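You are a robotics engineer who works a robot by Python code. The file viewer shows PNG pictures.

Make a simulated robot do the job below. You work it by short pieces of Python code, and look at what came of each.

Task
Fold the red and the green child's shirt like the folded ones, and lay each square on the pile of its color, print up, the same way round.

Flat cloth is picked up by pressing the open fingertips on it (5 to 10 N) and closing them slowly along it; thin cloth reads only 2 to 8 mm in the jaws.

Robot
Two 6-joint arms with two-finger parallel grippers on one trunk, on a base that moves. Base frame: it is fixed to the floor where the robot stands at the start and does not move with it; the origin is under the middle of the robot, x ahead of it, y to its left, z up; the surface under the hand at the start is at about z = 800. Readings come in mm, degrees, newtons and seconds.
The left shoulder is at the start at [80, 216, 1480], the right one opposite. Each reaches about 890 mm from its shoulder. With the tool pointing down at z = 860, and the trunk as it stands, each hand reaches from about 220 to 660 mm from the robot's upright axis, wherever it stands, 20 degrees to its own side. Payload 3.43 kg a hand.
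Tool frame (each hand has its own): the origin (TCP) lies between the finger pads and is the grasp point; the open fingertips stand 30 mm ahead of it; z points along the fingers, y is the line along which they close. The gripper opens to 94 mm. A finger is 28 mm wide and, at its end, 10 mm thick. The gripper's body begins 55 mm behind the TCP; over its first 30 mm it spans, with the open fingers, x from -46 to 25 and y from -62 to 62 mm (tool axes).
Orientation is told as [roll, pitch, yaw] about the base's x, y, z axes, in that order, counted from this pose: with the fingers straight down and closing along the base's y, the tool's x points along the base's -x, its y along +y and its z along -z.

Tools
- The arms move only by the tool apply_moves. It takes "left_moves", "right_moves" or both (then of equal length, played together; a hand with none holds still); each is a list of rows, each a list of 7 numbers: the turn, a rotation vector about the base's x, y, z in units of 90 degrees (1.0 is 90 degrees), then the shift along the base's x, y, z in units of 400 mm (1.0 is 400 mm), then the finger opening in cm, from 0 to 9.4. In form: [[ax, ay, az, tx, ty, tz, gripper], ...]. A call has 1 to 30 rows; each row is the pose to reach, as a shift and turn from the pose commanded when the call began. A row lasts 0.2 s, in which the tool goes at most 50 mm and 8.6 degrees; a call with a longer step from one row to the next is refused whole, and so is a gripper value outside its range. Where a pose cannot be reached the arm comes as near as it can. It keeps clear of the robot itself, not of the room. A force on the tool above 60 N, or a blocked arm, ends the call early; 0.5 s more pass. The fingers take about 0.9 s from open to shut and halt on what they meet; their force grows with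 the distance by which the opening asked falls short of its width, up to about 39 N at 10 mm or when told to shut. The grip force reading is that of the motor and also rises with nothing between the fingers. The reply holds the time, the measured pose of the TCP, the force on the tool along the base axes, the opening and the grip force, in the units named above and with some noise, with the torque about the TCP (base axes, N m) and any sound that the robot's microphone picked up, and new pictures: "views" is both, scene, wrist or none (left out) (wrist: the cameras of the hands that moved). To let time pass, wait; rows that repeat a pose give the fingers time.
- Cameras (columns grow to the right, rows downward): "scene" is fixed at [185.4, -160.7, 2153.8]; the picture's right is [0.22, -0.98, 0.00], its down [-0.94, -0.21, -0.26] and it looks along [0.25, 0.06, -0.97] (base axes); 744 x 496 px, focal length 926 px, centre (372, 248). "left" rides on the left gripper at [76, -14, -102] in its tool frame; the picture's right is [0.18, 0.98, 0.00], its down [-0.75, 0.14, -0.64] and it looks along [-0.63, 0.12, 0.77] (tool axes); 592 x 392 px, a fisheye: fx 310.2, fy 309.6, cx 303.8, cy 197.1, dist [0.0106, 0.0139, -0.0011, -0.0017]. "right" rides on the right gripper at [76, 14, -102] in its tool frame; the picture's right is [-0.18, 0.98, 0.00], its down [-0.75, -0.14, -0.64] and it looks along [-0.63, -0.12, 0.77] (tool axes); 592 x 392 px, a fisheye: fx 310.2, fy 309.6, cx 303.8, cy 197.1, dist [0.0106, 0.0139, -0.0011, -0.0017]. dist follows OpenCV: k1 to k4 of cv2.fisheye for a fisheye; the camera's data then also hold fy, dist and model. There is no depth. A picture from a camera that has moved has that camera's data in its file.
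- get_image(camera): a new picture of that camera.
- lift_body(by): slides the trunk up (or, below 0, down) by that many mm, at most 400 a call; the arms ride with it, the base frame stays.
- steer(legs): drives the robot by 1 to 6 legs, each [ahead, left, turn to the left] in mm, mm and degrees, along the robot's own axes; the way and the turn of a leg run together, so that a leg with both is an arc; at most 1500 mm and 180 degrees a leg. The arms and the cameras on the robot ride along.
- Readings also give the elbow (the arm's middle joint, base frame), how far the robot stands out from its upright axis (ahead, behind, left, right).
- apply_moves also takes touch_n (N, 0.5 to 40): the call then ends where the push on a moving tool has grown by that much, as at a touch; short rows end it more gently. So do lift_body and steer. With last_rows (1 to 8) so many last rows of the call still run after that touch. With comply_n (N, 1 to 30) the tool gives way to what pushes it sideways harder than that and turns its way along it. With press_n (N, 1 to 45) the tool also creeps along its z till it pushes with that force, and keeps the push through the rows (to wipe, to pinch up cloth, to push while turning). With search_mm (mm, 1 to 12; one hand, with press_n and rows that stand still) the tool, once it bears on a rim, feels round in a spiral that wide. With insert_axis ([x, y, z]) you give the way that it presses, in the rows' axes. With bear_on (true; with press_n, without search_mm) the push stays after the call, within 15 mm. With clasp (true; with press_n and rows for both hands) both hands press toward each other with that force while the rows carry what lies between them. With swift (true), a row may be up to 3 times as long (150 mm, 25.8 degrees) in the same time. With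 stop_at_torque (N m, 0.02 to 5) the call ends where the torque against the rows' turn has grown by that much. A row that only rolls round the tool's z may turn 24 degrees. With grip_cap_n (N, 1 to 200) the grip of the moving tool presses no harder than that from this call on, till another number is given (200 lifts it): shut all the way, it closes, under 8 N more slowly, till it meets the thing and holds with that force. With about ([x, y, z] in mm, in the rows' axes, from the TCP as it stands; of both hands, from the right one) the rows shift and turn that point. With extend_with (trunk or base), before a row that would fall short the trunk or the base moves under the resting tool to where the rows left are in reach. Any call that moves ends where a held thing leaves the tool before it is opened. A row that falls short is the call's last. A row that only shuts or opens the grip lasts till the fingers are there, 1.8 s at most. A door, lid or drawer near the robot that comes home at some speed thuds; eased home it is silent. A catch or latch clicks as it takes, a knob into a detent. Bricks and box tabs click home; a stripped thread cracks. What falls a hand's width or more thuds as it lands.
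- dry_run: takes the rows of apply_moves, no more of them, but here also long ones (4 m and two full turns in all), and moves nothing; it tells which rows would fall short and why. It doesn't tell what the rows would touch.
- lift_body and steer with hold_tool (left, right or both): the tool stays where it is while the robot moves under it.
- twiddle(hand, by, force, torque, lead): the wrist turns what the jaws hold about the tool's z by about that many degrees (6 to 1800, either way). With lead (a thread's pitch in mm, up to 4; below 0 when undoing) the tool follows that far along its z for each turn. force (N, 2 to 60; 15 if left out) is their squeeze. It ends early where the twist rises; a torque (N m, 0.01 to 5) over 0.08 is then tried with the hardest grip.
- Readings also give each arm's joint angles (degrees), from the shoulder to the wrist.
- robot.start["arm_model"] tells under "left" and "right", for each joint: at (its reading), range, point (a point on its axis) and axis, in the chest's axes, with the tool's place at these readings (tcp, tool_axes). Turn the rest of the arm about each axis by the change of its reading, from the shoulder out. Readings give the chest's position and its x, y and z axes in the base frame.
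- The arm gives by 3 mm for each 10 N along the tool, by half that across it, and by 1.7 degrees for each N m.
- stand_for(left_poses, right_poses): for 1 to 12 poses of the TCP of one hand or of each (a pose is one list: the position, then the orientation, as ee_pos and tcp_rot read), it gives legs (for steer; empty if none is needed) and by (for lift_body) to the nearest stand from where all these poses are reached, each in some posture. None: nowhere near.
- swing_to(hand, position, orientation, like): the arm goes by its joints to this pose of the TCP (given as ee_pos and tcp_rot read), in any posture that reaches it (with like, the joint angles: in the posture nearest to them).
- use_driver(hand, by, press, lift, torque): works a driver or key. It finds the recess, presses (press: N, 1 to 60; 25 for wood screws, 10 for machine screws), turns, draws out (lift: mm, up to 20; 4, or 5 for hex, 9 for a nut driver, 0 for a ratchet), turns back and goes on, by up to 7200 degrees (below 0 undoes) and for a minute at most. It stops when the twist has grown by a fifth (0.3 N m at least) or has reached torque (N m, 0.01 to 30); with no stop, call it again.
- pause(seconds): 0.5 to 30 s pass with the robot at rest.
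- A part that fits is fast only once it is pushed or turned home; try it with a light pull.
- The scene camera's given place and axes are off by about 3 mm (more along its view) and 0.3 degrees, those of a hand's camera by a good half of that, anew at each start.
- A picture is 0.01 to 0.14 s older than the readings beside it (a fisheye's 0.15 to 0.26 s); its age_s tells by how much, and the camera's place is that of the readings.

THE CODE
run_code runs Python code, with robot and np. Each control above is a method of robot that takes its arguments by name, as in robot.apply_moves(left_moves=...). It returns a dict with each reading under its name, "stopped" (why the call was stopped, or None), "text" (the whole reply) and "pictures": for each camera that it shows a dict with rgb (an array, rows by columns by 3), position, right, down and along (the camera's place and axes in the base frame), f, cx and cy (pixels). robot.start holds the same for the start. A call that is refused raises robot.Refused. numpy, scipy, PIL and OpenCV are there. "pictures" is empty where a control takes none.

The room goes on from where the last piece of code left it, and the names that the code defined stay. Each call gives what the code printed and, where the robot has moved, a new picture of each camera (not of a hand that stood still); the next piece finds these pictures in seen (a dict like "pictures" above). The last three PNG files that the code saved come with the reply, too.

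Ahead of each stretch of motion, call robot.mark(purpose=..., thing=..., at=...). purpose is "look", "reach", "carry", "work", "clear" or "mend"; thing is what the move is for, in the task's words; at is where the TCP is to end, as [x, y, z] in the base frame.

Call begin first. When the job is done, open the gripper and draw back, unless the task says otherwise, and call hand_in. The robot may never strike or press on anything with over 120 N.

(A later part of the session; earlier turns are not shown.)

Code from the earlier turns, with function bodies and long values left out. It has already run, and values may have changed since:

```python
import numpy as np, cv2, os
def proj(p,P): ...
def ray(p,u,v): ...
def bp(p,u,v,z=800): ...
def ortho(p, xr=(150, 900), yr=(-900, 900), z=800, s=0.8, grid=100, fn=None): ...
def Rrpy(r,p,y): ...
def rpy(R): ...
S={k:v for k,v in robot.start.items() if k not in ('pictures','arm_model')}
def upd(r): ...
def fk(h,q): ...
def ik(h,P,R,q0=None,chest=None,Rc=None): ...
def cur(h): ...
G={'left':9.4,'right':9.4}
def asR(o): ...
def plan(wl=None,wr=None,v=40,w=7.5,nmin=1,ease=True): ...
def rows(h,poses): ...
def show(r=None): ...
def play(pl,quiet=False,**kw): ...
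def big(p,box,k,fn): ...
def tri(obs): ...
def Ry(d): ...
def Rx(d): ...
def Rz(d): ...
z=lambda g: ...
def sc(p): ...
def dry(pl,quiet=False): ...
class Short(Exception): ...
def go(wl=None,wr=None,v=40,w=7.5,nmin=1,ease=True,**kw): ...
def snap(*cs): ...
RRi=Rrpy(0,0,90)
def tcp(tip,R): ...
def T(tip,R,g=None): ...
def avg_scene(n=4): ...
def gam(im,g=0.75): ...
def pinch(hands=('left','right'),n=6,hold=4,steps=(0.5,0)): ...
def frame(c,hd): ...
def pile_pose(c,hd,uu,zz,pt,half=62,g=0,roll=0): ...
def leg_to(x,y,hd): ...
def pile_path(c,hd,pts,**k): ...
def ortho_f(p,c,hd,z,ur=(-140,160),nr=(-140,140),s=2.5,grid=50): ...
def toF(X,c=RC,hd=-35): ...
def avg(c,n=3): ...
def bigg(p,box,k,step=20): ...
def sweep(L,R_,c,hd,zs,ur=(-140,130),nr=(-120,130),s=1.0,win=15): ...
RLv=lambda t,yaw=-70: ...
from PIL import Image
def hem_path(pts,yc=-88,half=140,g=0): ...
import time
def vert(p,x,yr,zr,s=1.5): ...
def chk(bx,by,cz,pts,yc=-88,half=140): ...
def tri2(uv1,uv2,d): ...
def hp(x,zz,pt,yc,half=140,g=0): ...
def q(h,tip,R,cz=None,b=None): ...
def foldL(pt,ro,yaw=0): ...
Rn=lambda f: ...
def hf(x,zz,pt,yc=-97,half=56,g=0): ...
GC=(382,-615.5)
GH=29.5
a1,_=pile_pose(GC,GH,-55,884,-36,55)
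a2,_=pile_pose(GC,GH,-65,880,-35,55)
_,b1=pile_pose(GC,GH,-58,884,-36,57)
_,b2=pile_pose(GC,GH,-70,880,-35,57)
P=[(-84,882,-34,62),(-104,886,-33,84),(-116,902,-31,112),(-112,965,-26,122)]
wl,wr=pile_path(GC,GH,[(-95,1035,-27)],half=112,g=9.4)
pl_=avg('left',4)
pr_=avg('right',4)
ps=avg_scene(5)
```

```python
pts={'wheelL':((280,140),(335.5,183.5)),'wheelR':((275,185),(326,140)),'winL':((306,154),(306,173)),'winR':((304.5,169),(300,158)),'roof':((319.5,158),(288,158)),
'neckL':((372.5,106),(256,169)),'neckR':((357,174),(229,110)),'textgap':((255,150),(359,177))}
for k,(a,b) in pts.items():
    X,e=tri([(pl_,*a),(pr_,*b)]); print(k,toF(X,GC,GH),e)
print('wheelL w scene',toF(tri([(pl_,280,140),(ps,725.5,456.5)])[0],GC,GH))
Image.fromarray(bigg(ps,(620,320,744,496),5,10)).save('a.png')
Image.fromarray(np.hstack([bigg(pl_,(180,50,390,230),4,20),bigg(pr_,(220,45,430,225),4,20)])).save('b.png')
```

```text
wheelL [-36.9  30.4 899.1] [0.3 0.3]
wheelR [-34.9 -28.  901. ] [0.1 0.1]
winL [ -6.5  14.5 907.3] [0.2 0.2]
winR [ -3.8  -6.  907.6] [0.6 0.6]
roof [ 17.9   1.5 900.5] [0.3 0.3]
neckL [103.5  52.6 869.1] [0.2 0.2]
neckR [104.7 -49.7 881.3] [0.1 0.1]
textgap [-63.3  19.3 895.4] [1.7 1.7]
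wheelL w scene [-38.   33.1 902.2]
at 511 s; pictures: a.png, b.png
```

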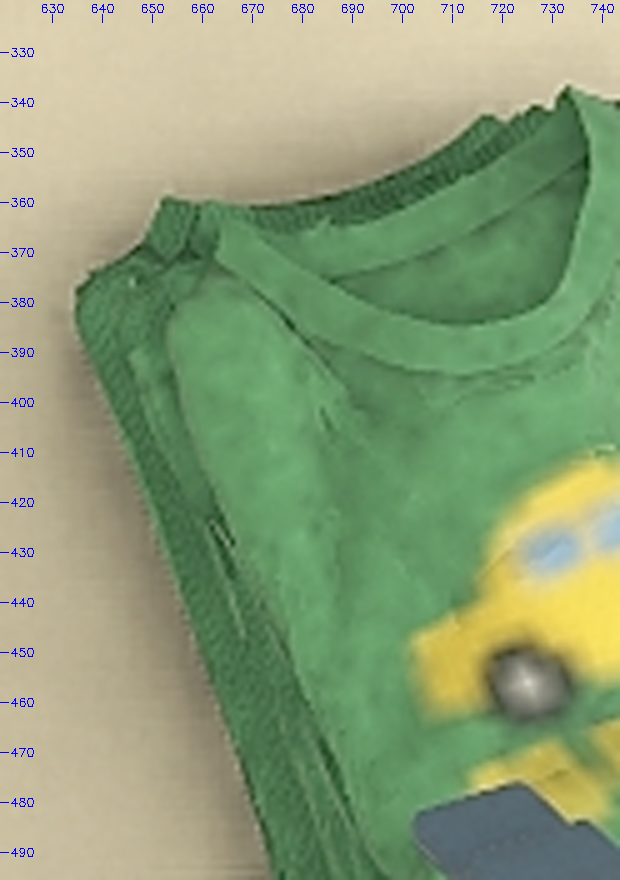

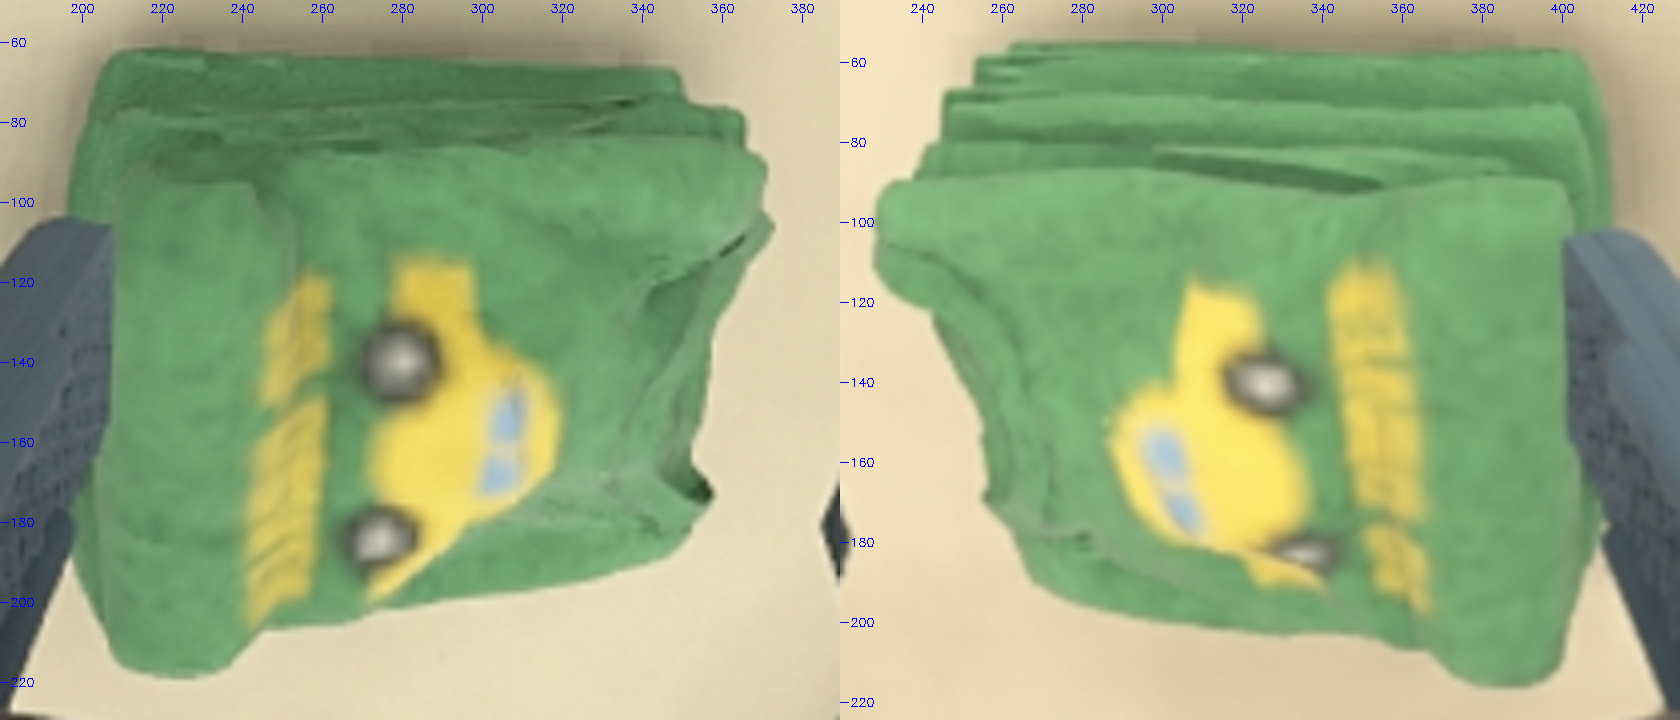

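```python
C_,u_v,n_v=frame(GC,GH)
def rp(u_,n_,zz,pt,g): return T(C_+u_*u_v+n_*n_v+[0,0,zz],Rz(GH)@Ry(pt)@RRi,g)
wr=[rp(-45,-45,968,-13,5.5),rp(-12,-2,922,-1,3.6),rp(-12,0,900,0,3.6),rp(-12,0,876,0,3.6)]
pl=plan(None,wr,[36,30,14,9]); ok=dry(pl)
if ok:
    robot.mark(purpose='work',thing='green shirt, pat it flat',at=[int(v) for v in wr[-1][0]])
    play(pl); show()
    wr=[rp(-12,0,922,0,3.6),rp(-45,-45,968,-13,6.0),rp(-95,-112,1035,-27,9.4)]
    robot.mark(purpose='clear',thing='green shirt',at=[int(v) for v in wr[-1][0]])
    go(None,wr,v=[18,32,32])
    time.sleep(1.5)
    pl_=avg('left',4); pr_=avg('right',4); ps=avg_scene(5)
    Image.fromarray(np.hstack([bigg(pl_,(180,50,390,230),4,20),bigg(pr_,(220,45,430,225),4,20)])).save('b.png')
    Image.fromarray(gam(np.hstack([ortho_f(p,GC,GH,885,s=2) for p in (pl_,ps,pr_)]))).save('c.png')
```

```text
11 rows; every row is in reach
left [231.9, -571.9, 1061.5] [27.1, 0.2, -60.6] F [-0.4, -1.3, 0.5] w 93.8 gf 0.0 q [-39.6, 2.9, 0.0, 123.6, -21.0, -106.8, -51.2]
right [372.0, -621.0, 907.6] [0.2, 0.0, 119.0] F [-1.5, -1.5, 6.3] w 35.8 gf 0.1 q [-16.7, 20.9, 0.0, 74.5, 0.0, -95.7, -81.7]
left [231.9, -571.9, 1061.5] [27.1, 0.2, -60.6] F [-0.4, -1.3, 0.5] w 93.8 gf 0.0 q [-39.6, 2.9, 0.0, 123.6, -21.0, -106.8, -51.2]
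right [372.0, -621.0, 907.6] [0.2, 0.0, 119.0] F [-1.5, -1.5, 6.3] w 35.8 gf 0.1 q [-16.7, 20.9, 0.0, 74.5, 0.0, -95.7, -81.7]
left [232.2, -571.7, 1061.4] [27.1, 0.2, -60.6] F [-0.2, -1.7, 1.2] w 93.8 gf 0.0 q [-39.6, 2.9, 0.0, 123.7, -21.0, -106.8, -51.2]
right [342.8, -767.1, 1061.0] [-27.3, 0.2, 119.7] F [-3.0, 0.7, 0.5] w 94.1 gf 0.0 q [0.4, -3.5, 0.0, 130.7, 4.3, -100.2, -97.8]
at 517 s; pictures: scene, b.png, c.png
```

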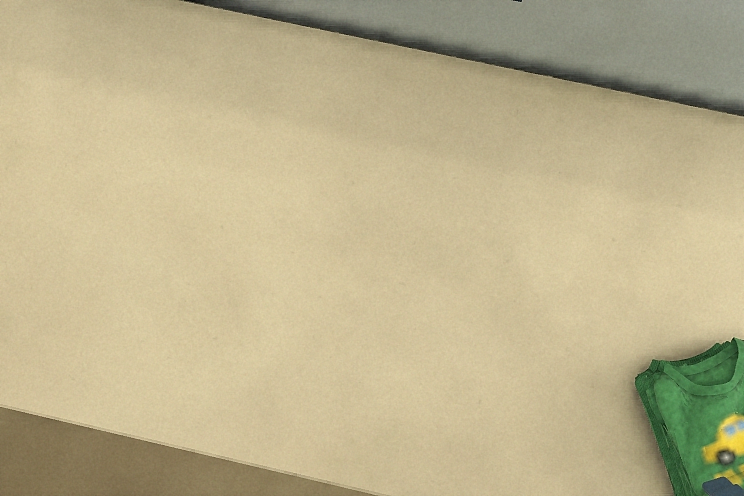

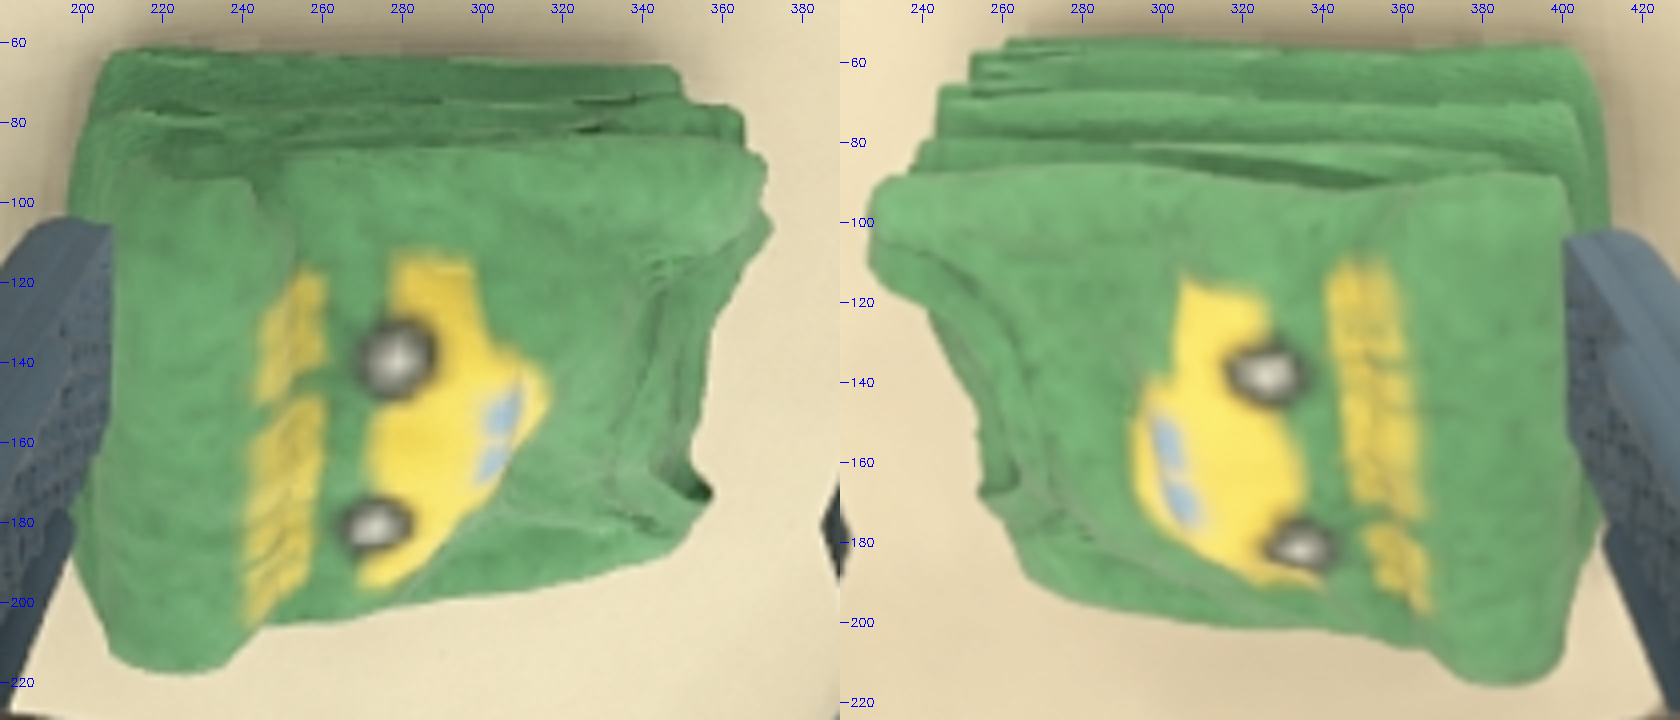

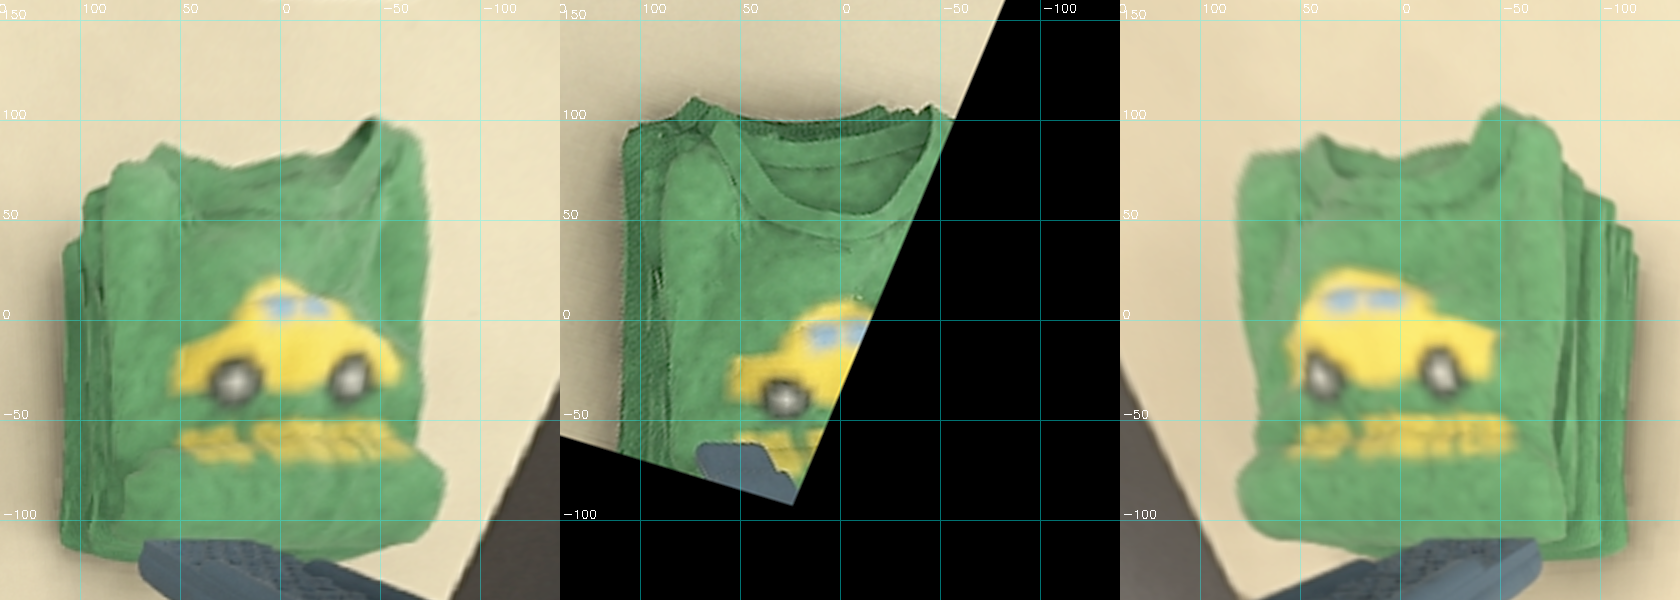

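```python
pts={'wheelL':((279,139.5),(335,181.5)),'wheelR':((273.5,181.5),(326,138)),'winL':((305,152),(305,172)),'winR':((302,165),(301,155)),
'neckL':((372.5,101),(254.5,167)),'neckR':((357,174),(227,109))}
for k,(a,b) in pts.items():
    X,e=tri([(pl_,*a),(pr_,*b)]); print(k,toF(X,GC,GH),e)
show(); print(S['robot x, y, heading'])
Image.fromarray(ps['rgb']).resize((1488,992),Image.BICUBIC).save('a.png')
```

```text
wheelL [-35.7  29.3 896. ] [0.8 0.8]
wheelR [-33.1 -27.7 895. ] [1.4 1.4]
winL [ -4.8  14.8 904.2] [1.9 1.9]
winR [ -2.1  -5.7 900.3] [2.1 2.1]
neckL [111.4  55.6 861. ] [2.3 2.3]
neckR [107.6 -51.1 880.5] [2. 2.]
left [232.2, -571.7, 1061.4] [27.1, 0.2, -60.6] F [-0.2, -1.7, 1.2] w 93.8 gf 0.0 q [-39.6, 2.9, 0.0, 123.7, -21.0, -106.8, -51.2]
right [342.8, -767.1, 1061.0] [-27.3, 0.2, 119.7] F [-3.0, 0.7, 0.5] w 94.1 gf 0.0 q [0.4, -3.5, 0.0, 130.7, 4.3, -100.2, -97.8]
[-158.7, -739.2, 20.4]
at 517 s; pictures: a.png
```

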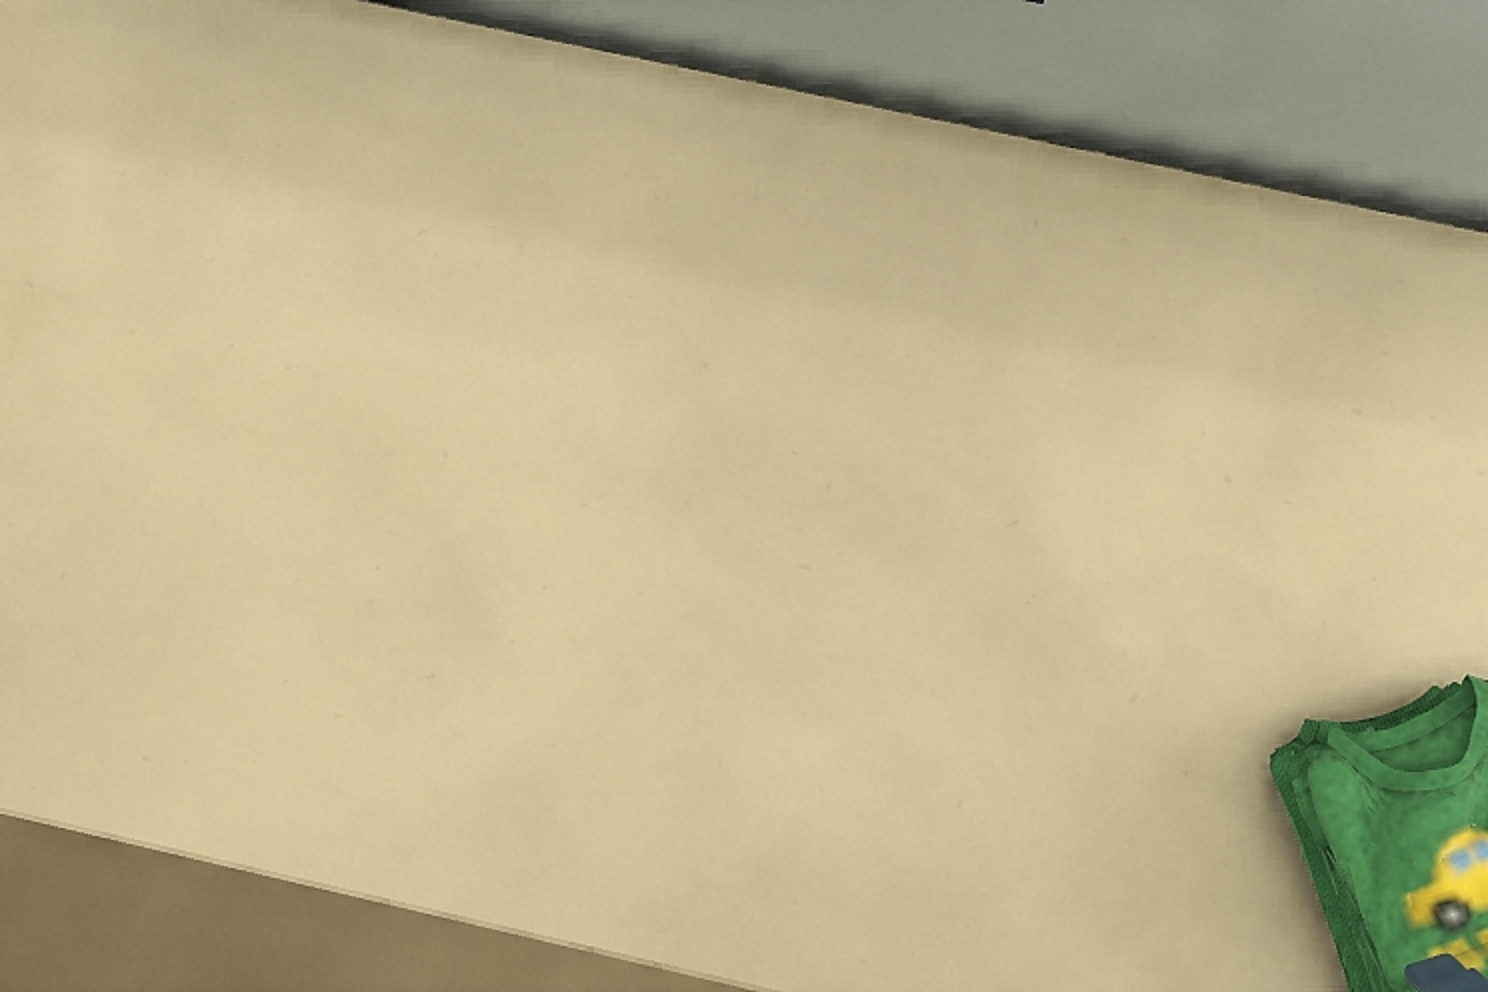

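Request:
hand_in()

```text
Handed in.
```

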